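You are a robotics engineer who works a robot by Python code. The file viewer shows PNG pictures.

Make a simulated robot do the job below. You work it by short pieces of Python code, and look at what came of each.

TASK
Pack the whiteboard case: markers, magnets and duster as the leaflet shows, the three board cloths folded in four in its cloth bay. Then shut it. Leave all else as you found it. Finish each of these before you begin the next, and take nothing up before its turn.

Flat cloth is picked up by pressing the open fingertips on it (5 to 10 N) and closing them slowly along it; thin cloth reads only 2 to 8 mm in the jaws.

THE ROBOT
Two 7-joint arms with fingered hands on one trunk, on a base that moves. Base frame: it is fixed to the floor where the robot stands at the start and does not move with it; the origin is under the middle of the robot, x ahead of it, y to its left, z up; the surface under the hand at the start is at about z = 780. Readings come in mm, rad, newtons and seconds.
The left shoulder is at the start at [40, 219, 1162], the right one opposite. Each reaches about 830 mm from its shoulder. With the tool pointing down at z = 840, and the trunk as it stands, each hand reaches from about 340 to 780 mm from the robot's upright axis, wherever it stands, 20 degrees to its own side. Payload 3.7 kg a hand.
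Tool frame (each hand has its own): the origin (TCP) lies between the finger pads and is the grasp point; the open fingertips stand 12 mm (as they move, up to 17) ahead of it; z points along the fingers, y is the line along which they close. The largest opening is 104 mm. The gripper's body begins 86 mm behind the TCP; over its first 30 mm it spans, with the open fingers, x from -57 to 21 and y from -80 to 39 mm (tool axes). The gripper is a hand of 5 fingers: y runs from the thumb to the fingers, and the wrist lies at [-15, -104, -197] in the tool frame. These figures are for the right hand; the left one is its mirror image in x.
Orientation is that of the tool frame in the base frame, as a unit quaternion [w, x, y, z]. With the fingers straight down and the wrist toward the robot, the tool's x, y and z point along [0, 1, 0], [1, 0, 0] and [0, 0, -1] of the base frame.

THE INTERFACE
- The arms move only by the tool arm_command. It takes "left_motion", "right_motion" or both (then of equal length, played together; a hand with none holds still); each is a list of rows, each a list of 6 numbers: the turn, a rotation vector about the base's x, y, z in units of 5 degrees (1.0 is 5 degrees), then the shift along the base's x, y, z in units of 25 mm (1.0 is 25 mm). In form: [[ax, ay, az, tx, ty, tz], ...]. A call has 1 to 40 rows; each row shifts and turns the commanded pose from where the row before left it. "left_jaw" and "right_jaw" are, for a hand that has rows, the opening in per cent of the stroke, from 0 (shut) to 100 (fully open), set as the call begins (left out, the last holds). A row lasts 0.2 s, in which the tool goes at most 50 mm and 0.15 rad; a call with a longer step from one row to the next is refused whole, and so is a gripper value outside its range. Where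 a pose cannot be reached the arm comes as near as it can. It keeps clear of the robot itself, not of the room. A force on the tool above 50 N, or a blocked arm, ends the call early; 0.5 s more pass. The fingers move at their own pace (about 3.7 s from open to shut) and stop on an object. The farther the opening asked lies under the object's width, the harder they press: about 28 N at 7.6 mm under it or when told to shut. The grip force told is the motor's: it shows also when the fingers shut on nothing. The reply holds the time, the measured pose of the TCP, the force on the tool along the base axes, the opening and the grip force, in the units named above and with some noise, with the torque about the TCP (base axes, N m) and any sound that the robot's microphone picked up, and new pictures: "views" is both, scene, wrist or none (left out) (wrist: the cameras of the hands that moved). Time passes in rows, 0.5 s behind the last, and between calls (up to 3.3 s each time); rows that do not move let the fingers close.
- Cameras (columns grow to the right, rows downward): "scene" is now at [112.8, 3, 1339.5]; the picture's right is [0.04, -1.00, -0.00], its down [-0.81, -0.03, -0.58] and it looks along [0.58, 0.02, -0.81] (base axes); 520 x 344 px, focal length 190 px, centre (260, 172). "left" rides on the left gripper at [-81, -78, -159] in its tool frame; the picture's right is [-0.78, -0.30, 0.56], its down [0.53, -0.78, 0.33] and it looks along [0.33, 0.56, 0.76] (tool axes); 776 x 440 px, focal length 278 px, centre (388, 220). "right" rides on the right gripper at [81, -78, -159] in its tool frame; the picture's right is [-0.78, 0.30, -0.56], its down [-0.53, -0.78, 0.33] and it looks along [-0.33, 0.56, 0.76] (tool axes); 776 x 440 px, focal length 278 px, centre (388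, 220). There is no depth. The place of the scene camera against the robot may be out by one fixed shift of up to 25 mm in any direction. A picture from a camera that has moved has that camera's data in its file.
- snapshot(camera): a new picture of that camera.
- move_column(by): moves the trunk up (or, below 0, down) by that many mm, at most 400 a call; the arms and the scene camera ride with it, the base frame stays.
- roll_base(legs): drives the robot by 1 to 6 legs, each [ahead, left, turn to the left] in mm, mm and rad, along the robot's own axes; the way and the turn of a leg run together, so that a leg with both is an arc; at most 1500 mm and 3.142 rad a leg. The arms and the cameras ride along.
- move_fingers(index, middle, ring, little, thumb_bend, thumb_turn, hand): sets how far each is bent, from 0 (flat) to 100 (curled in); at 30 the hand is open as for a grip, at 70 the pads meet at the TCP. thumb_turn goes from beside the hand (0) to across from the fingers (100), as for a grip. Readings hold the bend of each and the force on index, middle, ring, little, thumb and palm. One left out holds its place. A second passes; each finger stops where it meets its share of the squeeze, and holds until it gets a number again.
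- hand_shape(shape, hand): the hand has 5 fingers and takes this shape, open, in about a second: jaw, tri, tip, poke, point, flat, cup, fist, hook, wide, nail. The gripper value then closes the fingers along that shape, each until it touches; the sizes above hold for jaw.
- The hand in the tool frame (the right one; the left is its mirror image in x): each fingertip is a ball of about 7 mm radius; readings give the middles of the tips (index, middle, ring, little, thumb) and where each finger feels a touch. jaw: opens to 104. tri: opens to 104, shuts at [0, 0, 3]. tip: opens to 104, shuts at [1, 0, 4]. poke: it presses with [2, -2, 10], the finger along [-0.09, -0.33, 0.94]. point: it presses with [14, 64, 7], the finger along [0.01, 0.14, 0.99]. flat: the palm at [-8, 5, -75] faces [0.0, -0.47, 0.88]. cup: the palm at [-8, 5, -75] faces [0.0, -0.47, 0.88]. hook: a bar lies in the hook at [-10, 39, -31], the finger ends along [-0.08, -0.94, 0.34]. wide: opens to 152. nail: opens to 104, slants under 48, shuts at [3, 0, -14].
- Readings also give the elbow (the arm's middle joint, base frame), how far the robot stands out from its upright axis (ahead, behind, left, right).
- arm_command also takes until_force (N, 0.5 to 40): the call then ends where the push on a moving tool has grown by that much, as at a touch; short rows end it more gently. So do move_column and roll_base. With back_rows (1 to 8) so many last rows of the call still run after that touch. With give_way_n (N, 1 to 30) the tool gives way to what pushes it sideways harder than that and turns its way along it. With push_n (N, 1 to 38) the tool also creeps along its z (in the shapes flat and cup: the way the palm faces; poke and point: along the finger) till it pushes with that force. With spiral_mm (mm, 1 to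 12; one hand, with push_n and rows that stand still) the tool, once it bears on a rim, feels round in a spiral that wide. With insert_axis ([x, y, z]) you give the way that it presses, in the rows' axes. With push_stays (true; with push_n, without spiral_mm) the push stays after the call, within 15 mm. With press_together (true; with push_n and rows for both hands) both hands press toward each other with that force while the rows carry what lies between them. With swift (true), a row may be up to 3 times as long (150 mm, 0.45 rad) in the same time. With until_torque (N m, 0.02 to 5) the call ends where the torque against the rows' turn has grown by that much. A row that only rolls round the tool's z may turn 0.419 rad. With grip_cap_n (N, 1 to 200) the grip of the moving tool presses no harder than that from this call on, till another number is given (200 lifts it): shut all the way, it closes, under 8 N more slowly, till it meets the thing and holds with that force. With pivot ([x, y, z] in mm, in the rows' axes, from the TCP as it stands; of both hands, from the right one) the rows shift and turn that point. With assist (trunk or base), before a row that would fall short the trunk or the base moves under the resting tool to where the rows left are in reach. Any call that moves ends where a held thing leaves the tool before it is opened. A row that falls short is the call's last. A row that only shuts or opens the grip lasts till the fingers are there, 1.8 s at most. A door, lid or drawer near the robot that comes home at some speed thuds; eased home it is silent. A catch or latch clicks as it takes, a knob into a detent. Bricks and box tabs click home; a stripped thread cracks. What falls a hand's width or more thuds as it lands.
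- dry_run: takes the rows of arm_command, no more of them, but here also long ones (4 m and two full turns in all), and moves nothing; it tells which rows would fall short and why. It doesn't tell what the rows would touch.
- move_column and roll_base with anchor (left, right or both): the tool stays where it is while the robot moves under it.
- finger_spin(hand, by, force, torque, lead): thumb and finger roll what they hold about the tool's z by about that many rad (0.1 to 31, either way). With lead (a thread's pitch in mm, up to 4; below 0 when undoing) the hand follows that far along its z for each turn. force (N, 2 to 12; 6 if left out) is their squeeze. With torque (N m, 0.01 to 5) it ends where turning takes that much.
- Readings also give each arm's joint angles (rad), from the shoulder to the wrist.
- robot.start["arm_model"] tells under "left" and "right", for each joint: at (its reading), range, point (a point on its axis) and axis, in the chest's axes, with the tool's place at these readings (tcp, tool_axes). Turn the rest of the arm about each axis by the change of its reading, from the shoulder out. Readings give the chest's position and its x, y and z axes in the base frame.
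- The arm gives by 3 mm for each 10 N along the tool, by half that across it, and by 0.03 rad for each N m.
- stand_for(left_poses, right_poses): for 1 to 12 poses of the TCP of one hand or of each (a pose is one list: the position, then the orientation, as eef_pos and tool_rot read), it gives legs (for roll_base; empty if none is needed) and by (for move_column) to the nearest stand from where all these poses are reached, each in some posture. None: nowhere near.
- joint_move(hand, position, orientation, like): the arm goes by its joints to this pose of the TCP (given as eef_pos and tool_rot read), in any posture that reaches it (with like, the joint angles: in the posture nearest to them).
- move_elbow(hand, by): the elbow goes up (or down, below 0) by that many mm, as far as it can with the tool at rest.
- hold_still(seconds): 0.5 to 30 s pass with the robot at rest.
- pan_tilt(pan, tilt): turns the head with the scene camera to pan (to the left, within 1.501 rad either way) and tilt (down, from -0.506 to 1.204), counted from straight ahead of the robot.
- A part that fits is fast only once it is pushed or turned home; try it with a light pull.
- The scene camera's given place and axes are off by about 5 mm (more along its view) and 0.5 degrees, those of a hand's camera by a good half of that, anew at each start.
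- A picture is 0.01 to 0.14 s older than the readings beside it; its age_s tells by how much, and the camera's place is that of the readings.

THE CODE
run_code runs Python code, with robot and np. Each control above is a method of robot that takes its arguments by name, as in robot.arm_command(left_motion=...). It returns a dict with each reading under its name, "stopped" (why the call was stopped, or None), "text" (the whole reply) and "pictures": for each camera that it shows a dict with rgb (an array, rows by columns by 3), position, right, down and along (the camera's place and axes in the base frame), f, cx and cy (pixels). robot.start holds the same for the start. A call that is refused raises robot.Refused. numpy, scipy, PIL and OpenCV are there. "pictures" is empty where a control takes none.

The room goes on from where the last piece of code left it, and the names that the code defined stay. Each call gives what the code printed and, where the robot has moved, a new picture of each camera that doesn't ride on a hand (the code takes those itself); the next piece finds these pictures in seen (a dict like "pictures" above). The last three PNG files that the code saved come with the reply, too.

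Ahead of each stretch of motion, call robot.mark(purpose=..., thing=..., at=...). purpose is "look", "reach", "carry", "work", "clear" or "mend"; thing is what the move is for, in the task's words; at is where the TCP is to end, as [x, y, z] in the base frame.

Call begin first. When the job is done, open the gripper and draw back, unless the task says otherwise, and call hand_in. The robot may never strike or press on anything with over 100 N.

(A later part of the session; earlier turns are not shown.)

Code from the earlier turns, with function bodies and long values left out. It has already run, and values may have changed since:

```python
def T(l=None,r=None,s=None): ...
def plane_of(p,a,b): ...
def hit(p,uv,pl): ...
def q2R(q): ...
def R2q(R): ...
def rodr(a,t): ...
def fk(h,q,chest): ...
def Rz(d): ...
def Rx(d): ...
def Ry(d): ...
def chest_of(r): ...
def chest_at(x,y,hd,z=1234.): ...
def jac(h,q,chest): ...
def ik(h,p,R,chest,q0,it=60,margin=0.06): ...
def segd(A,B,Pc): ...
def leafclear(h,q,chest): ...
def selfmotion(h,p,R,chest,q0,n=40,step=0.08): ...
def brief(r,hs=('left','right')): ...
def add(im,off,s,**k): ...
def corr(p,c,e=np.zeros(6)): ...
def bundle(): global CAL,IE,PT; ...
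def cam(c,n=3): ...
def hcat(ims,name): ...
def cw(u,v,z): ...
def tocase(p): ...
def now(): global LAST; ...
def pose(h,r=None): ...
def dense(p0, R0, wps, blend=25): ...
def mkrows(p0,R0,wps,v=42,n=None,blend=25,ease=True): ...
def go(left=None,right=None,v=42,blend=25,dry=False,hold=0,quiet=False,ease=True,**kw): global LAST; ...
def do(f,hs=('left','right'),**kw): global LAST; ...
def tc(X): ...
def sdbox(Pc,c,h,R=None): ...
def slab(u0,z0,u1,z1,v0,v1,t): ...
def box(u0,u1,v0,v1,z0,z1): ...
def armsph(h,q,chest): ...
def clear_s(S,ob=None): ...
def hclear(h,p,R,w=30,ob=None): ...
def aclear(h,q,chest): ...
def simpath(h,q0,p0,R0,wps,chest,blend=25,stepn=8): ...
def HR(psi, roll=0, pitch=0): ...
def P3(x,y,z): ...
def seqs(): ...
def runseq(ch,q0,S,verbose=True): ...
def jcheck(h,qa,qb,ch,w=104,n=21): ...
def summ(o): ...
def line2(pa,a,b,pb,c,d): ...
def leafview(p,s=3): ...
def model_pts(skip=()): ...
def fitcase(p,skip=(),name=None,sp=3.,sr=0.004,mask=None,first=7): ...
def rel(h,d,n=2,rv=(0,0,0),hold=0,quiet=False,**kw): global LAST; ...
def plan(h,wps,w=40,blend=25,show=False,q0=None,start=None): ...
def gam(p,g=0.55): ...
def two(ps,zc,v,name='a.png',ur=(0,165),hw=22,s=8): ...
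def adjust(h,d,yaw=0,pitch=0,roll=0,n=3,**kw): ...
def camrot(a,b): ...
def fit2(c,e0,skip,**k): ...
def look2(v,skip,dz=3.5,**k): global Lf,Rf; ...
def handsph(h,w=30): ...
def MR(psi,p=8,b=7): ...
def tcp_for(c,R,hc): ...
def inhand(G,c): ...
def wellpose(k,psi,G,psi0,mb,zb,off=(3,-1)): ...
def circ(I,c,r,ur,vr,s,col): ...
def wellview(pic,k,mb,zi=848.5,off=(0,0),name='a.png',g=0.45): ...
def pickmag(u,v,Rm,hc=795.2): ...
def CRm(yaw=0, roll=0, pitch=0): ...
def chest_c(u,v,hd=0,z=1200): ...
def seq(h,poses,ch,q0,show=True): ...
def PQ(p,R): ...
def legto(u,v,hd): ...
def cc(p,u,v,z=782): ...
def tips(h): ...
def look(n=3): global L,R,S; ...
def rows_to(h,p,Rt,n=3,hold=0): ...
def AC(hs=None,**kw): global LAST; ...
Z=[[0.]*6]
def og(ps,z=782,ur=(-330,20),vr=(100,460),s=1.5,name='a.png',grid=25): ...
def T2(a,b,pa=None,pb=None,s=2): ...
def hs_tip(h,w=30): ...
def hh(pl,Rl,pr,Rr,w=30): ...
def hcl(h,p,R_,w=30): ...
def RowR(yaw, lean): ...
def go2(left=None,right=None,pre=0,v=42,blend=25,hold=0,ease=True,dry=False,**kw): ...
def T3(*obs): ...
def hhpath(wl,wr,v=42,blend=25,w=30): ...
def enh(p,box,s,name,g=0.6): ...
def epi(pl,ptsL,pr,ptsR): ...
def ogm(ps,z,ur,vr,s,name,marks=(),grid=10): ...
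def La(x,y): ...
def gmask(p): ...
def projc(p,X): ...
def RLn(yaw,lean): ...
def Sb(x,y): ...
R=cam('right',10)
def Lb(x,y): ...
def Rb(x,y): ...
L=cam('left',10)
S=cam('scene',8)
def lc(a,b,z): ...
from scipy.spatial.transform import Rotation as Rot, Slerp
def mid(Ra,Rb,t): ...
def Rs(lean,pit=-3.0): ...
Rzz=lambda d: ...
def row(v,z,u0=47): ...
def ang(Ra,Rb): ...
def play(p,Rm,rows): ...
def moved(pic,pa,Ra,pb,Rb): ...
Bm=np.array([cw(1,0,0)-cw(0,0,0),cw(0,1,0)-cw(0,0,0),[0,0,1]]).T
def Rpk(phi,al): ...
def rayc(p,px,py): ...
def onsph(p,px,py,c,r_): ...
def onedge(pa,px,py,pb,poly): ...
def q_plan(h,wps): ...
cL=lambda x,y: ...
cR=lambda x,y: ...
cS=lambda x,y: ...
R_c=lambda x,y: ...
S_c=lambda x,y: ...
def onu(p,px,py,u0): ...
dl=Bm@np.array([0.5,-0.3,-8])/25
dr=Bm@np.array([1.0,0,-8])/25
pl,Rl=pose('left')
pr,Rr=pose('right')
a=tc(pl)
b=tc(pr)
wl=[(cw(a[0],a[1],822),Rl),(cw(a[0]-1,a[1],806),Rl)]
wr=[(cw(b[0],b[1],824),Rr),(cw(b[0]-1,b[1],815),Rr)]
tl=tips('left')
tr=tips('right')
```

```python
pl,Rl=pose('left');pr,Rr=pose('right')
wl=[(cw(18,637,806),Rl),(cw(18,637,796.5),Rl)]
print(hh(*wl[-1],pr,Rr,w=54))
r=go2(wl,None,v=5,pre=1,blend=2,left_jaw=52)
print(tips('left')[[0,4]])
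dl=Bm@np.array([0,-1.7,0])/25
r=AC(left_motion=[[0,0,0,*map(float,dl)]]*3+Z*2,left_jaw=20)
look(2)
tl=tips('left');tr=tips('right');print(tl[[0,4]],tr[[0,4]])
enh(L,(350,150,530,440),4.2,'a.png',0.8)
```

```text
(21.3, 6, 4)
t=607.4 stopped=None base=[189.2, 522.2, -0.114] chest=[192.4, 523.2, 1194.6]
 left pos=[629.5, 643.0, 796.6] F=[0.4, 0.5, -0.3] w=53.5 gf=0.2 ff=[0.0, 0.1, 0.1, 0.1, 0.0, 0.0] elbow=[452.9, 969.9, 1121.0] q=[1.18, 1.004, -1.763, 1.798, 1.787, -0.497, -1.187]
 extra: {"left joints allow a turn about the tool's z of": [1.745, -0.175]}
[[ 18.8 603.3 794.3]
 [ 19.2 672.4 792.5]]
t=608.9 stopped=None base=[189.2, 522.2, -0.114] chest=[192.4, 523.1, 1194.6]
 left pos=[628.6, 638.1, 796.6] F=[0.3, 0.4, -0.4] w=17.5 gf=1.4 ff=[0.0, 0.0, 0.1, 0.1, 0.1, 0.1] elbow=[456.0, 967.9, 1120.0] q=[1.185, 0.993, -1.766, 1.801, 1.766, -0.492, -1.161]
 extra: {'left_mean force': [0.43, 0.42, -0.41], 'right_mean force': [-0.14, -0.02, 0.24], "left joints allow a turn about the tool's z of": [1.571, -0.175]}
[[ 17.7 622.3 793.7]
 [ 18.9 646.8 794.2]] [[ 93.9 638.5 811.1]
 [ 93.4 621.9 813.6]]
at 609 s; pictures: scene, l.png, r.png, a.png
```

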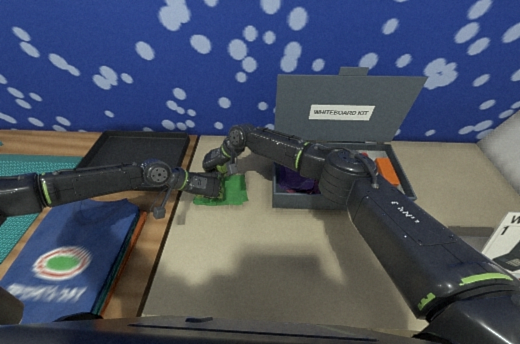

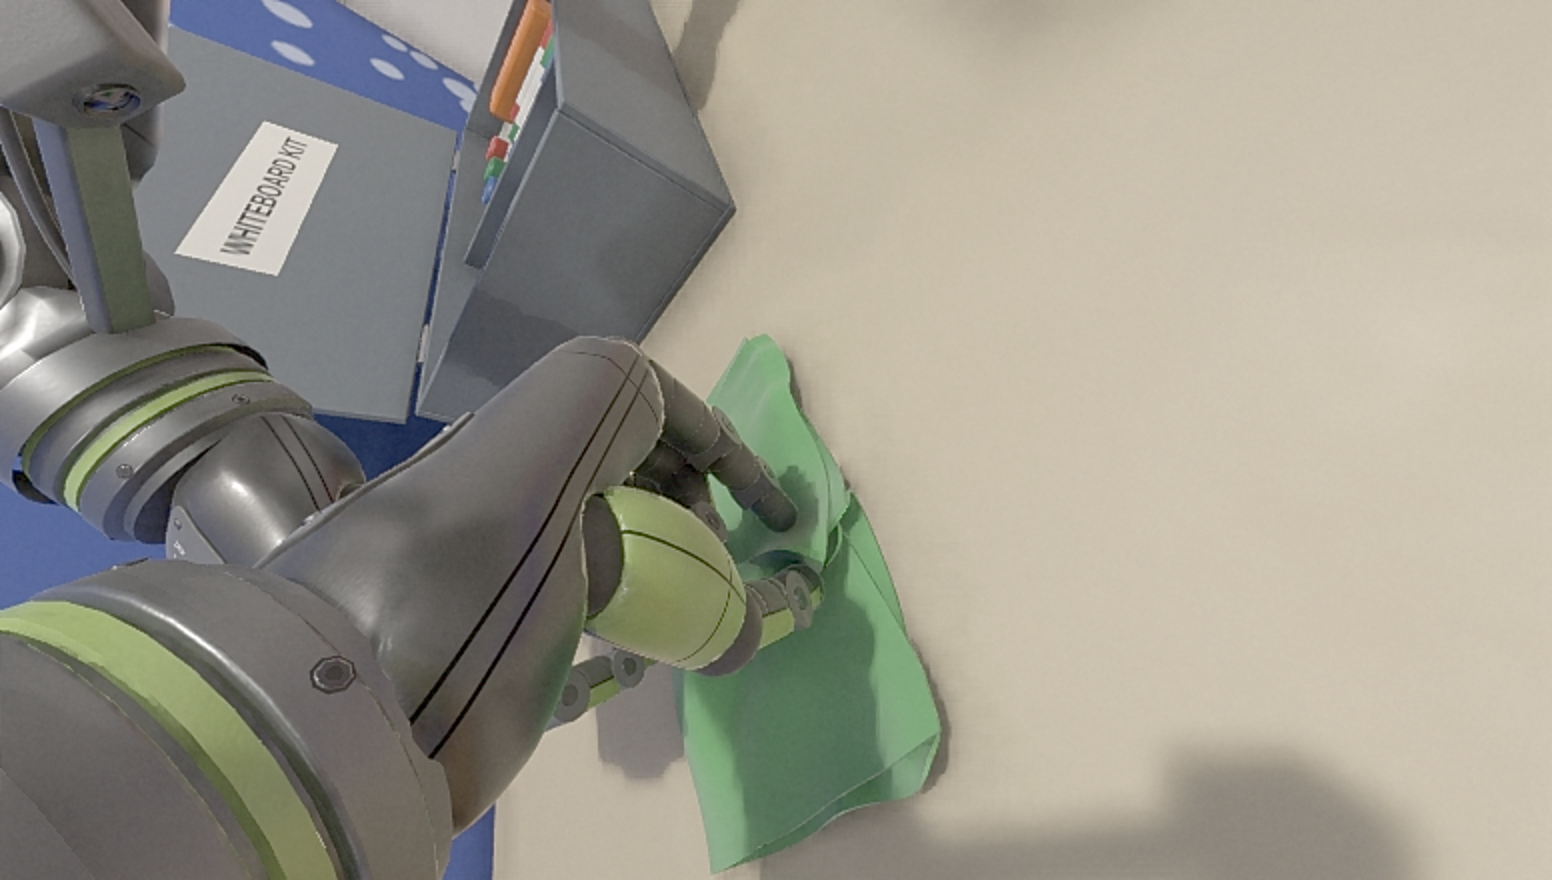

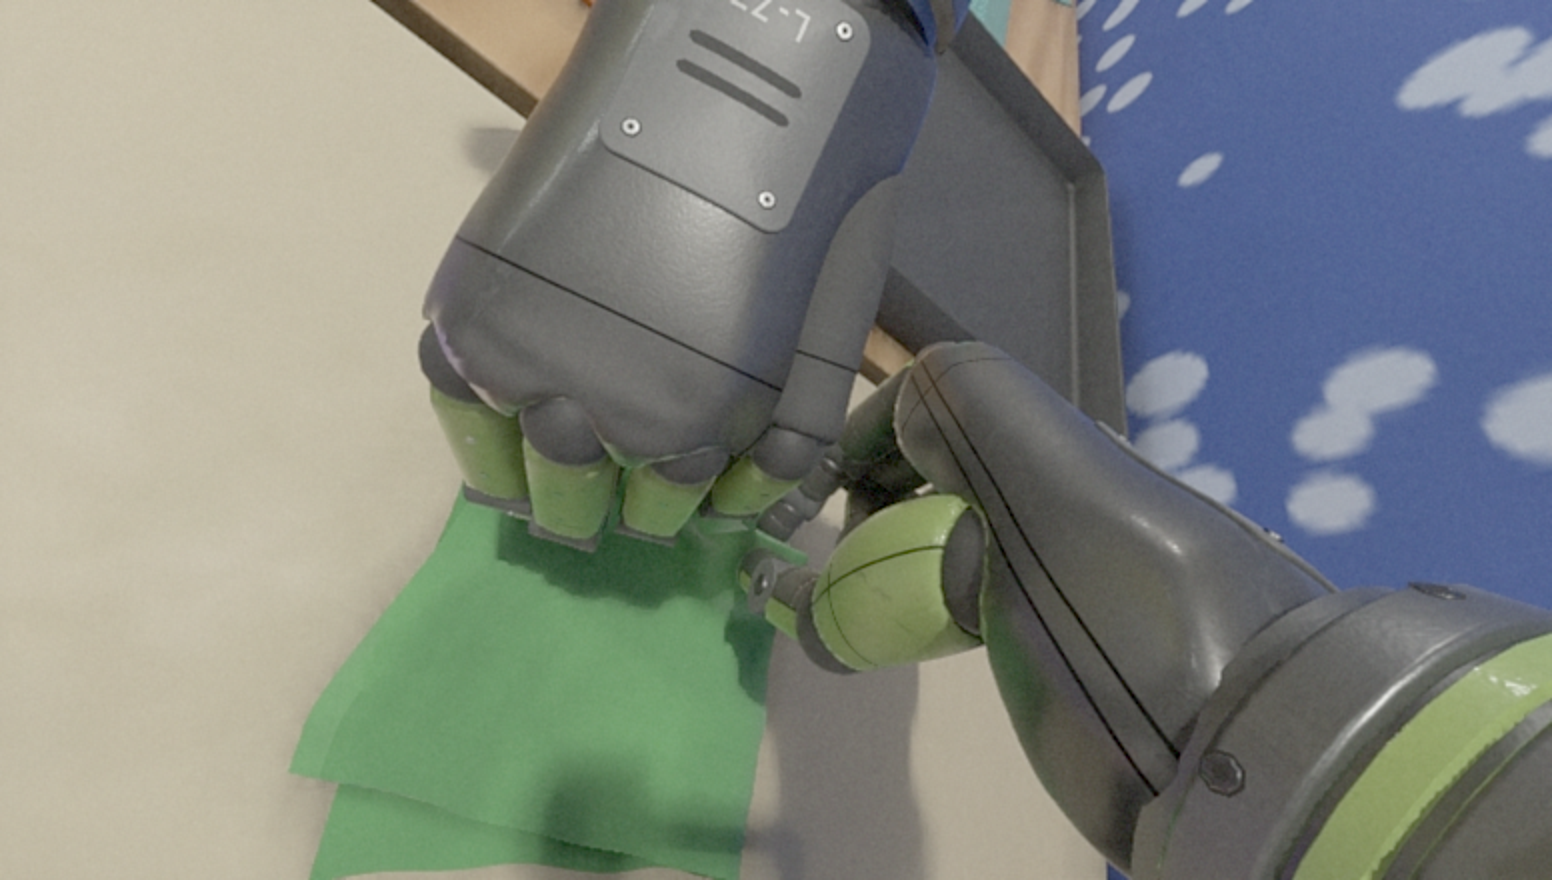

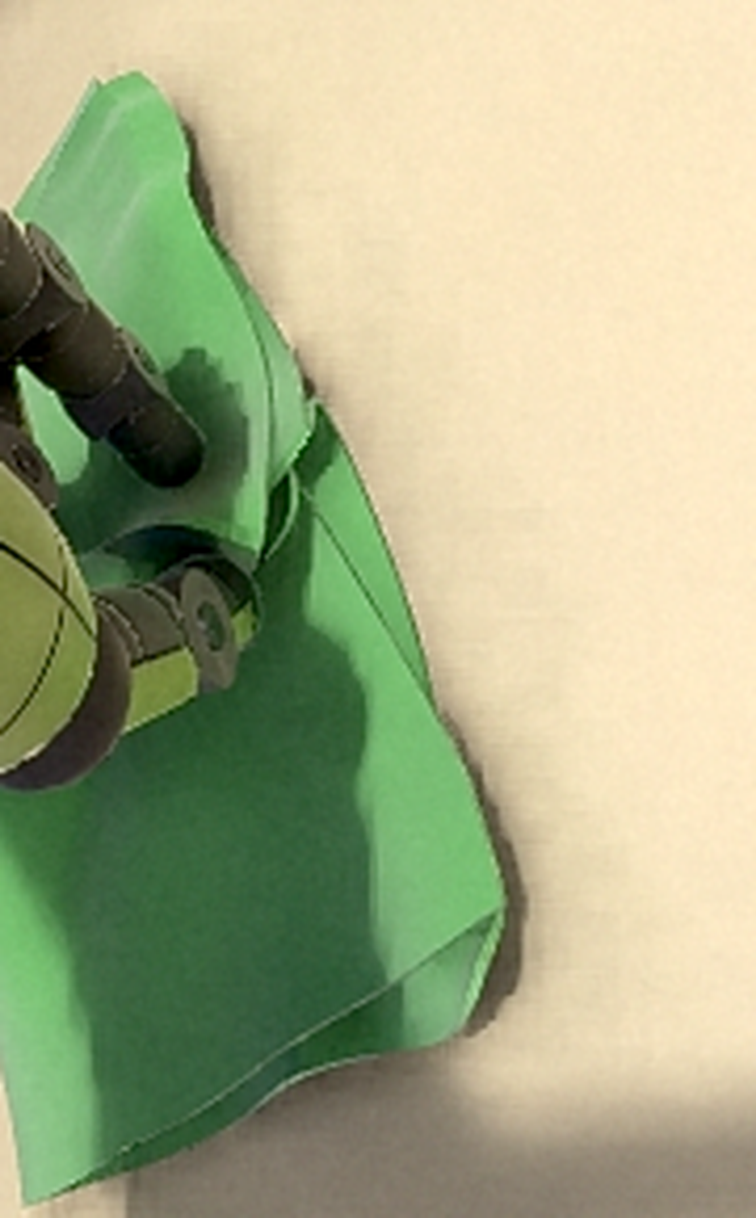

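```python
r=AC(left_motion=Z*4,push_n=6)
r=AC(left_motion=Z*2,push_n=6,left_jaw=5,grip_cap_n=10)
r=AC(left_motion=Z*3,push_n=3,left_jaw=0,grip_cap_n=6)
pl,Rl=pose('left');pr,Rr=pose('right')
a=tc(pl);b=tc(pr);print(a,b)
robot.mark(purpose='work',thing='green board cloth',at=[float(x) for x in cw(b[0],b[1],850)])
r=go2([(cw(a[0]-1,a[1]-2,840),Rl)],[(cw(b[0],b[1],850),Rr)],v=10)
look(2)
tl=tips('left');tr=tips('right');print(tl[[0,4]],tr[[0,4]])
enh(L,(350,150,530,440),4.2,'a.png',0.8)
```

```text
t=610.1 stopped=None base=[189.1, 522.2, -0.114] chest=[191.4, 523.1, 1194.7]
 left pos=[630.0, 636.9, 792.7] F=[-0.6, 1.7, 5.7] w=13.3 gf=0.5 ff=[0.0, 0.0, 0.0, 0.0, 0.0, 0.1] elbow=[457.1, 965.9, 1117.0] q=[1.171, 0.984, -1.761, 1.785, 1.775, -0.487, -1.175]
 extra: {'left_mean force': [-0.12, 0.81, 2.54], 'right_mean force': [-0.17, -0.02, 0.22], "left joints allow a turn about the tool's z of": [1.571, -0.175]}
t=611.3 stopped=None base=[189.2, 522.2, -0.114] chest=[191.8, 523.1, 1194.9]
 left pos=[631.1, 636.8, 792.7] F=[0.9, 1.3, 5.0] w=9.1 gf=10.2 ff=[0.0, 0.0, 0.1, 0.1, 0.0, 0.1] elbow=[457.1, 965.9, 1117.0] q=[1.171, 0.983, -1.759, 1.784, 1.777, -0.487, -1.178]
 extra: {'left_mean force': [0.69, 1.25, 4.93], 'right_mean force': [-0.36, -0.03, 0.19], "left joints allow a turn about the tool's z of": [1.571, -0.175]}
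t=612.1 stopped=None base=[189.1, 522.2, -0.114] chest=[191.8, 523.1, 1194.8]
 left pos=[630.7, 637.1, 793.1] F=[0.8, 0.8, 4.3] w=6.3 gf=6.3 ff=[0.1, 0.0, 0.1, 0.0, 0.0, 0.1] elbow=[457.1, 965.9, 1117.0] q=[1.171, 0.984, -1.759, 1.785, 1.777, -0.489, -1.178]
 extra: {'left_mean force': [0.55, 1.21, 5.12], 'right_mean force': [-0.4, -0.02, 0.15], "left joints allow a turn about the tool's z of": [1.571, -0.175]}
[ 20.3 631.5 793.1] [ 94.7 629.5 814.6]
t=613.8 stopped=None base=[189.2, 522.2, -0.114] chest=[192.2, 523.1, 1194.4]
 left pos=[628.9, 635.7, 838.2] F=[0.3, 0.6, -0.7] w=1.8 gf=5.8 ff=[0.1, 0.0, 0.0, 0.1, 0.0, 0.0] elbow=[452.0, 976.1, 1137.1] q=[1.258, 1.035, -1.737, 1.887, 1.731, -0.565, -1.056]
 right pos=[704.0, 627.4, 850.3] F=[-0.3, -0.1, -0.3] w=11.9 gf=4.7 ff=[0.0, 0.0, 0.0, 0.0, 0.0, 0.0] elbow=[506.9, 305.9, 1100.0] q=[1.265, -0.07, -1.559, 0.925, 1.71, -0.88, -0.696]
 extra: {"left joints allow a turn about the tool's z of": [1.745, -0.175], "right joints allow a turn about the tool's z of": [1.92, -0.349]}
[[ 17.4 624.2 834.5]
 [ 19.7 640.3 834.7]] [[ 93.6 638.9 846.8]
 [ 93.1 622.4 849.3]]
at 614 s; pictures: scene, l.png, r.png, a.png
```

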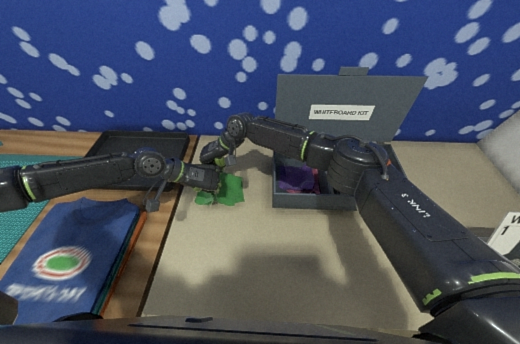

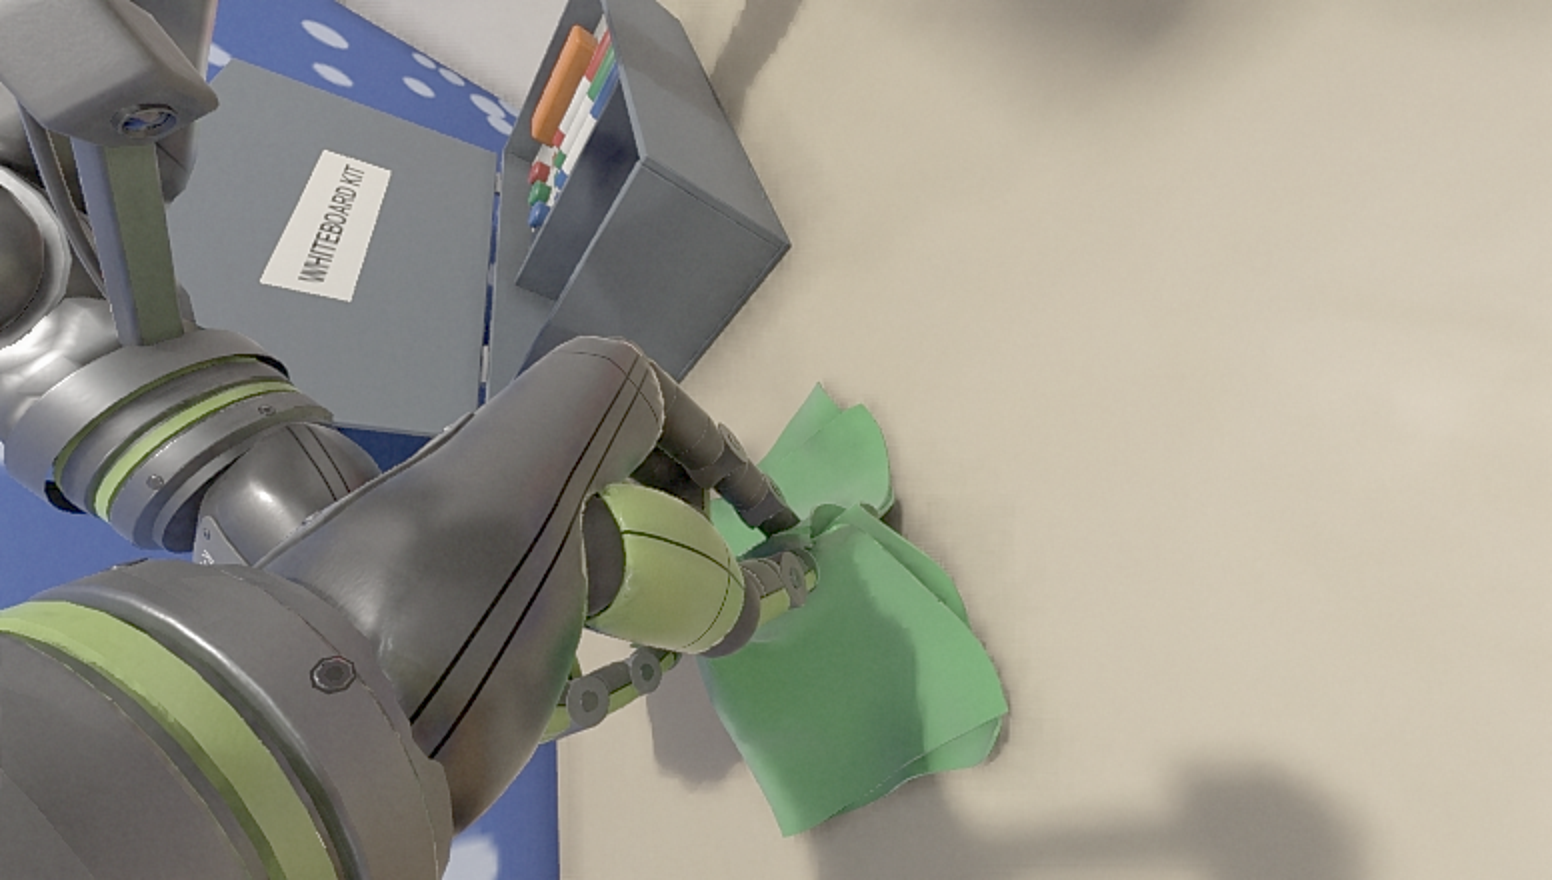

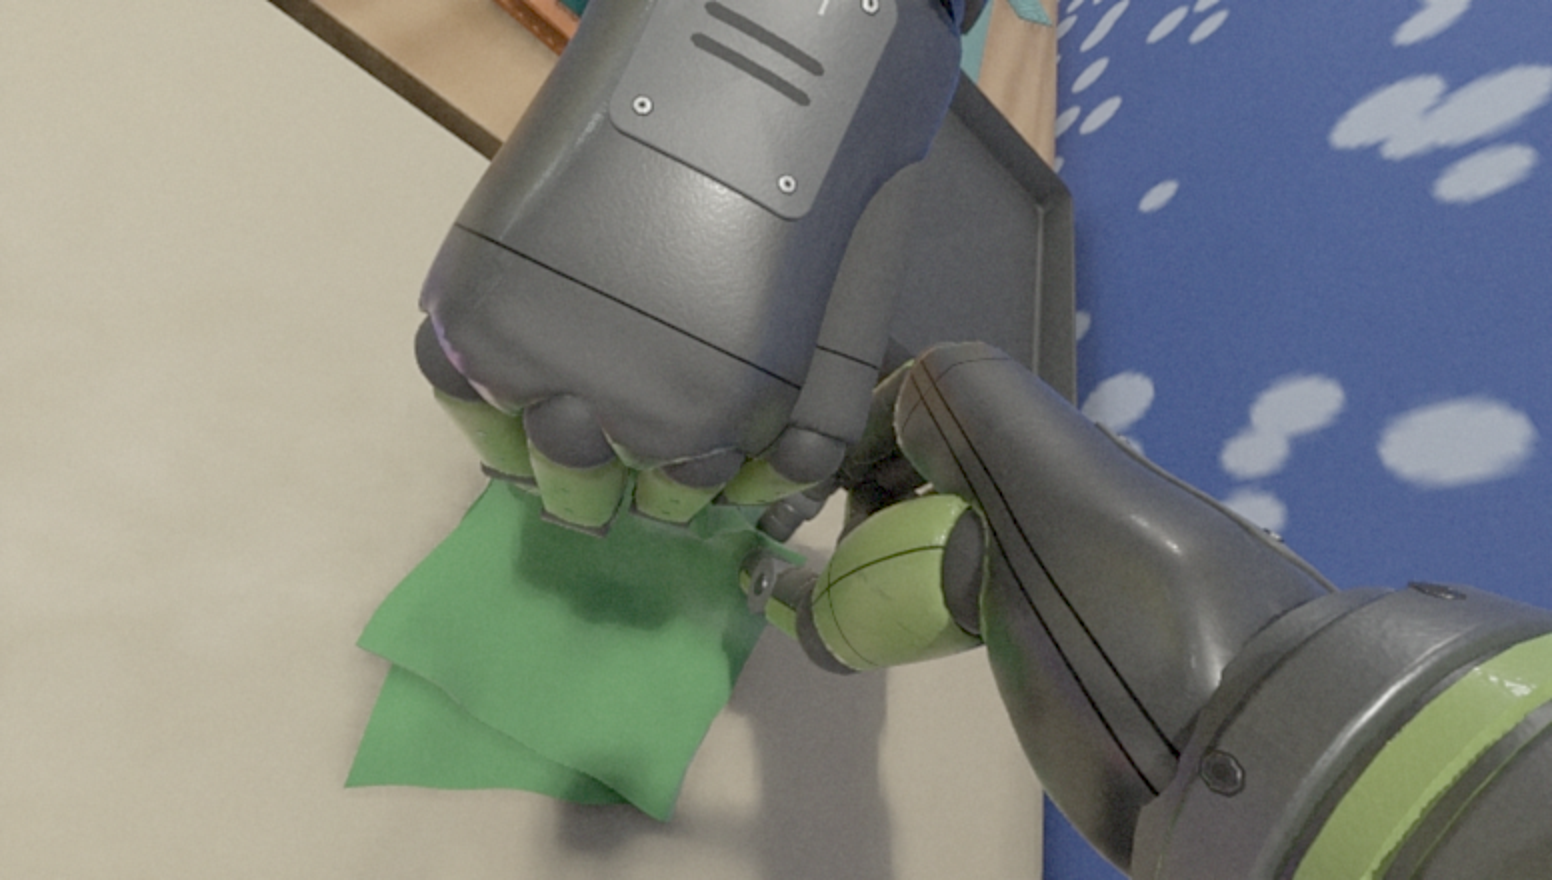

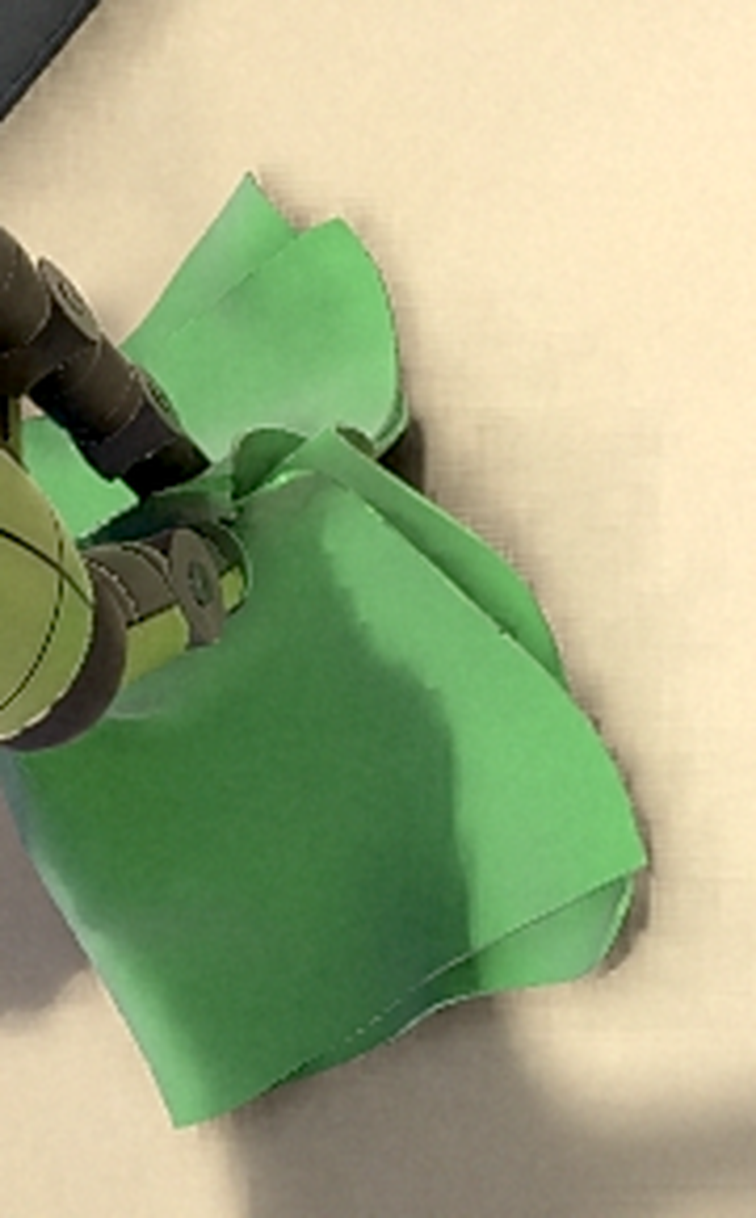

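```python
print('outer R',cc(R,180,322.5,790),'inner R',cc(R,173,393.5,783))
print('outer L',cc(L,504,355.5,792),'inner L',cc(L,493,381,784))
pl,Rl=pose('left');pr,Rr=pose('right')
RN2=Rot.from_rotvec(np.radians(-3)*Bm[:,0]).as_matrix()@RowR(-91,36)
wl=[(cw(24,628,905),mid(Rl,RN2,0.5)),(cw(66,565,945),RN2)]
wr=[(cw(94,628,930),Rr),(cw(130,566,982),Rr)]
plan('left',wl);plan('right',wr);print(hhpath(wl,wr))
rl=mkrows(pl,Rl,wl,n=14);rr=mkrows(pr,Rr,wr,n=14)
print([round(float(np.linalg.norm((a_[0]+4*a_[1][:,2])-(b_[0]+4*b_[1][:,2])))) for a_,b_ in zip([(pl,Rl)]+play(pl,Rl,rl),[(pr,Rr)]+play(pr,Rr,rr))])
print([hh(*a_,*b_,w=10)[0] for a_,b_ in zip(play(pl,Rl,rl),play(pr,Rr,rr))])
```

```text
outer R [ -0.4 563.5 790. ] inner R [ 17.6 529.4 783. ]
outer L [ -7.6 698.  792. ] inner L [ 11.3 707.4 784. ]
left fail 0 arm (291.0, 'lwall', 19) hand (118.1, 'lwall', 18) @16/17 lim 0.41 j4 jump 0.06 min|q6| 0.52 q [1.37, 0.96, -1.63, 2.1, 1.03, -0.57, -0.44] elbow [ 476.  961. 1152.]
right fail 0 arm (86.4, 'lid', 19) hand (112.2, 'lid', 0) @17/18 lim 0.32 j2 jump 0.02 min|q6| 0.88 q [1.48, 0.09, -1.44, 1.03, 1.83, -1.11, -0.69] elbow [ 517.  255. 1168.]
[19.4, 24.0, 27.3, 30.4, 32.7, 33.9]
[76, 75, 74, 73, 72, 71, 71, 70, 70, 70, 70, 71, 71, 71, 71]
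[17.7, 19.5, 21.3, 23.2, 24.3, 25.7, 26.8, 27.8, 28.6, 29.5, 30.5, 31.6, 32.5, 33.0]
at 614 s; pictures: none, as the robot has not moved
```

```python
robot.mark(purpose='carry',thing='green board cloth',at=[float(x) for x in wr[-1][0]])
r=AC(left_motion=[list(map(float,x)) for x in rl],right_motion=[list(map(float,x)) for x in rr])
look(1)
enh(L,(330,170,600,400),4.5,'a.png',0.8)
enh(S,(190,120,270,200),13,'b.png',1.0)
```

```text
t=617.2 stopped=None base=[189.1, 522.2, -0.114] chest=[192.5, 522.5, 1193.9]
 left pos=[669.0, 566.2, 944.7] F=[0.2, 0.3, -0.5] w=1.8 gf=5.9 ff=[0.0, 0.0, 0.0, 0.1, 0.1, 0.0] elbow=[473.9, 960.1, 1154.0] q=[1.372, 0.963, -1.632, 2.105, 1.045, -0.571, -0.447]
 right pos=[732.7, 559.9, 982.7] F=[-0.5, 0.1, -0.2] w=11.9 gf=5.1 ff=[0.0, 0.0, 0.0, 0.1, 0.0, 0.0] elbow=[516.9, 251.0, 1165.9] q=[1.471, 0.099, -1.429, 1.051, 1.813, -1.108, -0.677]
 extra: {"left joints allow a turn about the tool's z of": [4.014, -2.967], "right joints allow a turn about the tool's z of": [2.443, -0.524]}
at 618 s; pictures: scene, r.png, a.png, b.png
```

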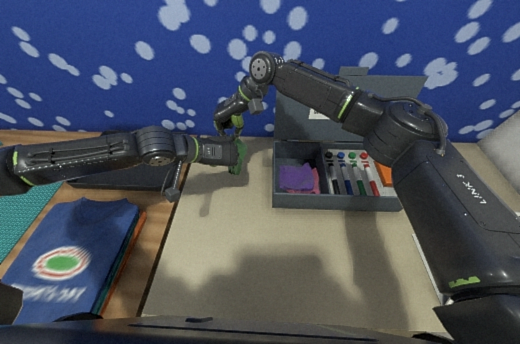

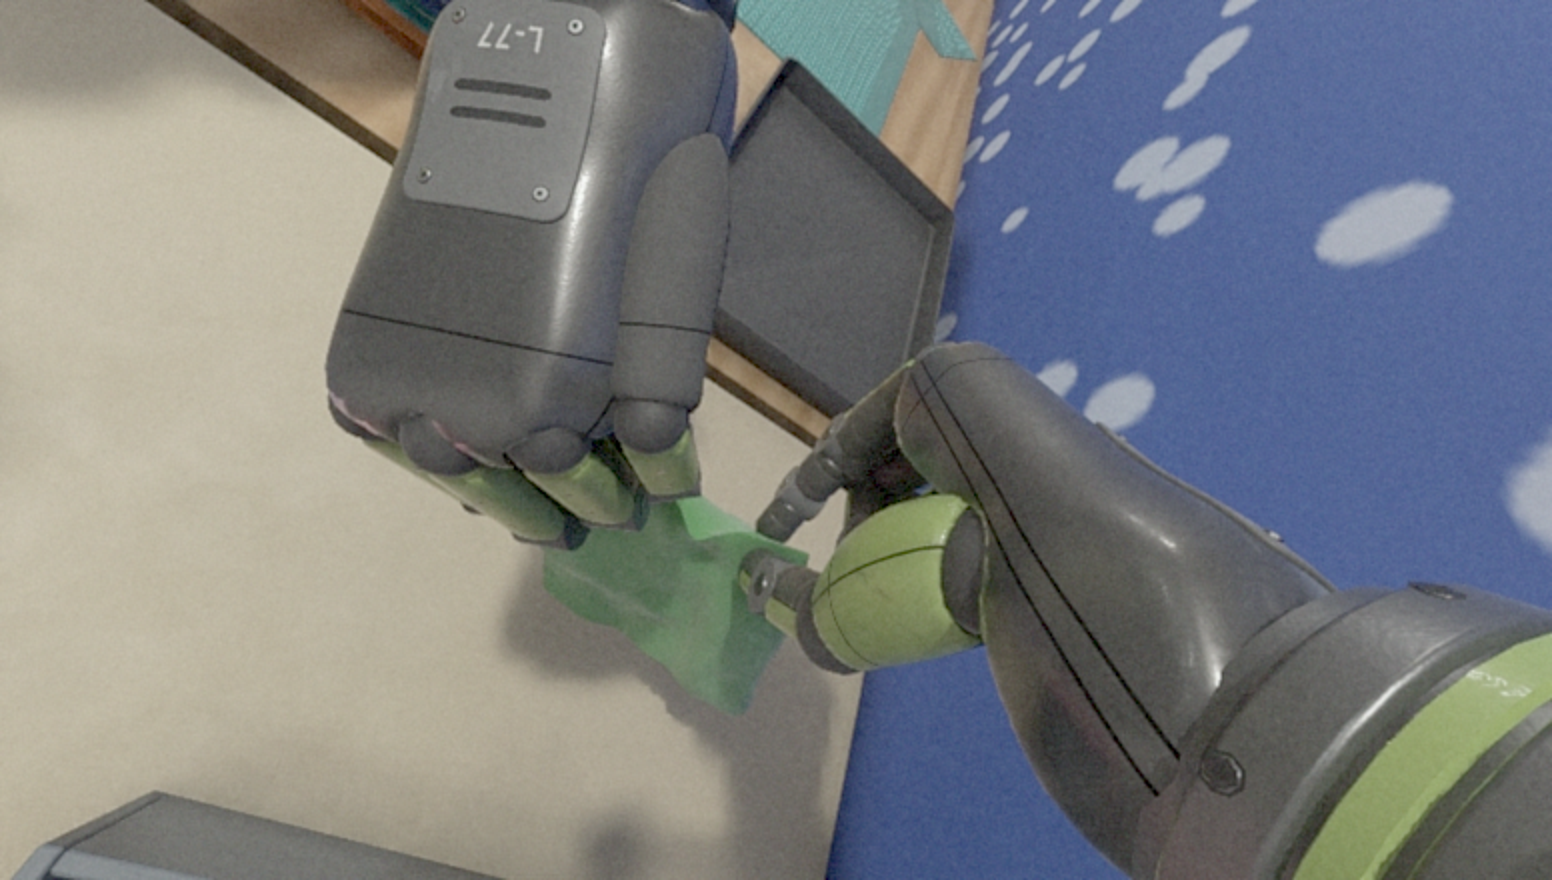

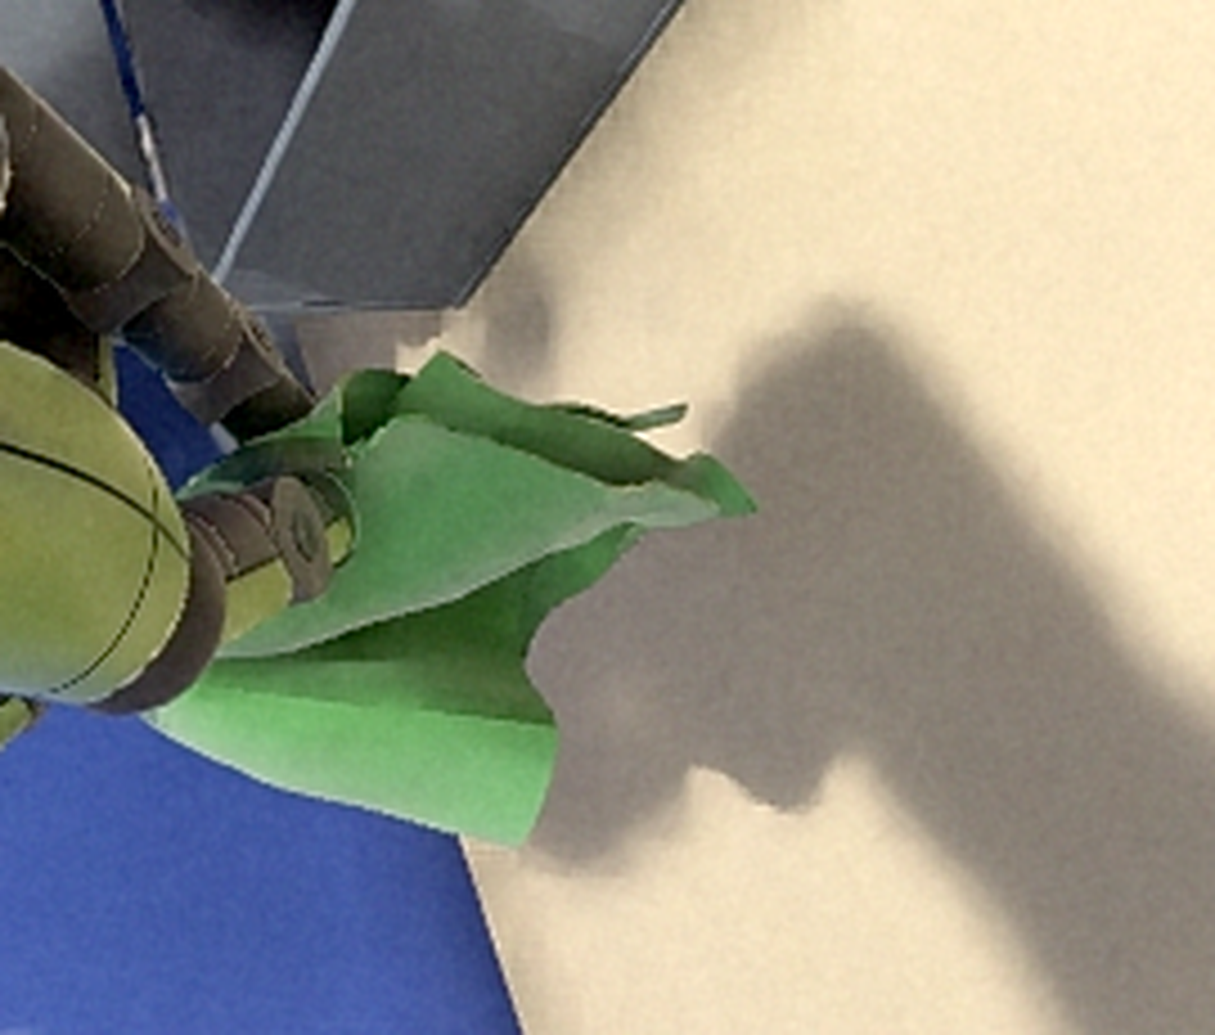

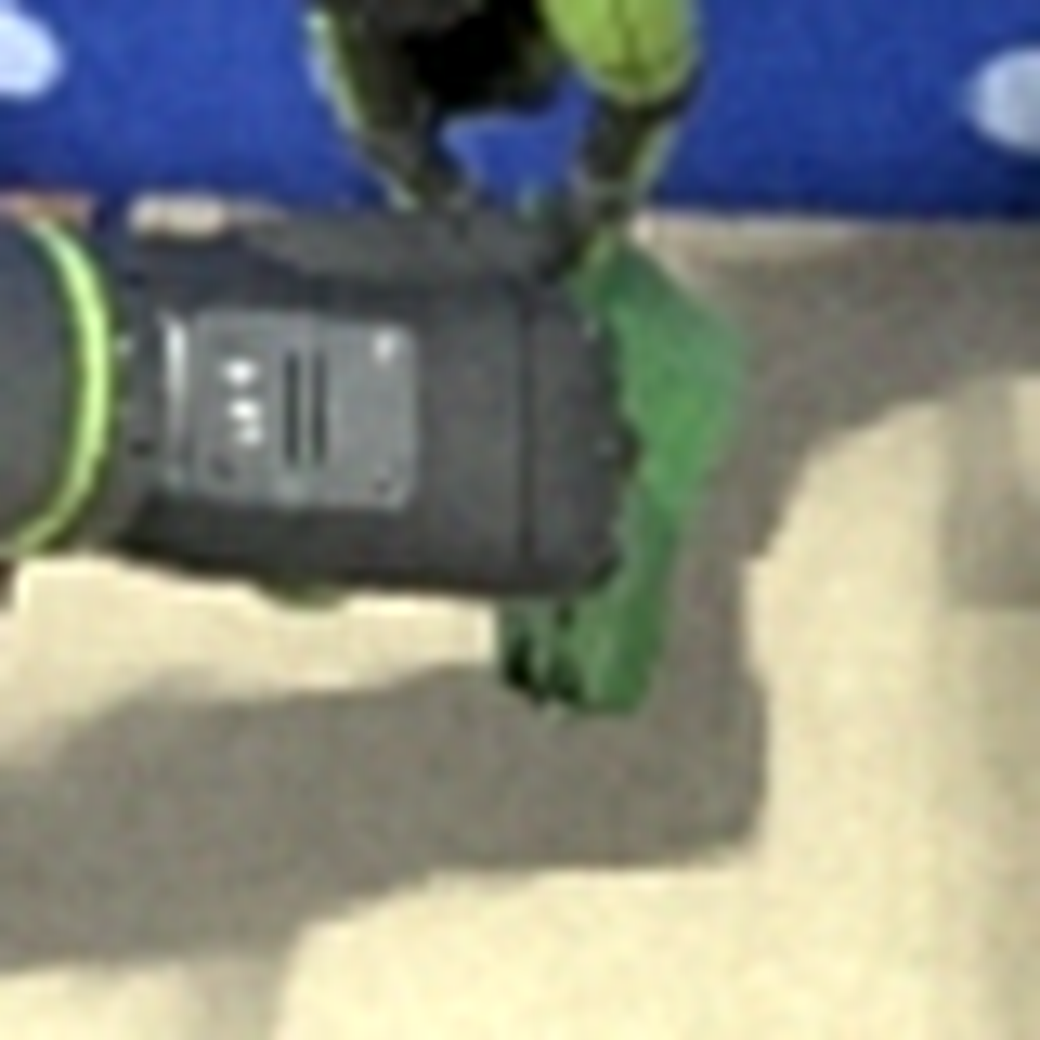

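```python
pl,Rl=pose('left')
robot.mark(purpose='mend',thing='green board cloth',at=[float(x) for x in pl])
r=AC(left_motion=Z*4,left_jaw=40)
look(1)
enh(L,(330,170,600,400),4.5,'a.png',0.8)
enh(S,(190,120,270,200),13,'b.png',1.0)
print(tips('left')[[0,4]],tips('right')[[0,4]])
```

```text
t=619.1 stopped=None base=[189.2, 522.2, -0.114] chest=[192.4, 522.5, 1193.9]
 left pos=[668.9, 566.3, 944.7] F=[0.3, 0.5, -0.3] w=43.0 gf=0.1 ff=[0.0, 0.0, 0.0, 0.0, 0.0, 0.1] elbow=[473.9, 960.1, 1154.0] q=[1.372, 0.965, -1.632, 2.105, 1.045, -0.571, -0.449]
 extra: {'left_mean force': [0.27, 0.42, -0.51], 'right_mean force': [-0.28, 0.02, -0.16], "left joints allow a turn about the tool's z of": [4.014, -2.967]}
[[ 68.4 537.7 943. ]
 [ 69.3 594.6 941.4]] [[129.9 575.  979. ]
 [129.5 558.4 981.5]]
at 620 s; pictures: scene, r.png, a.png, b.png
```

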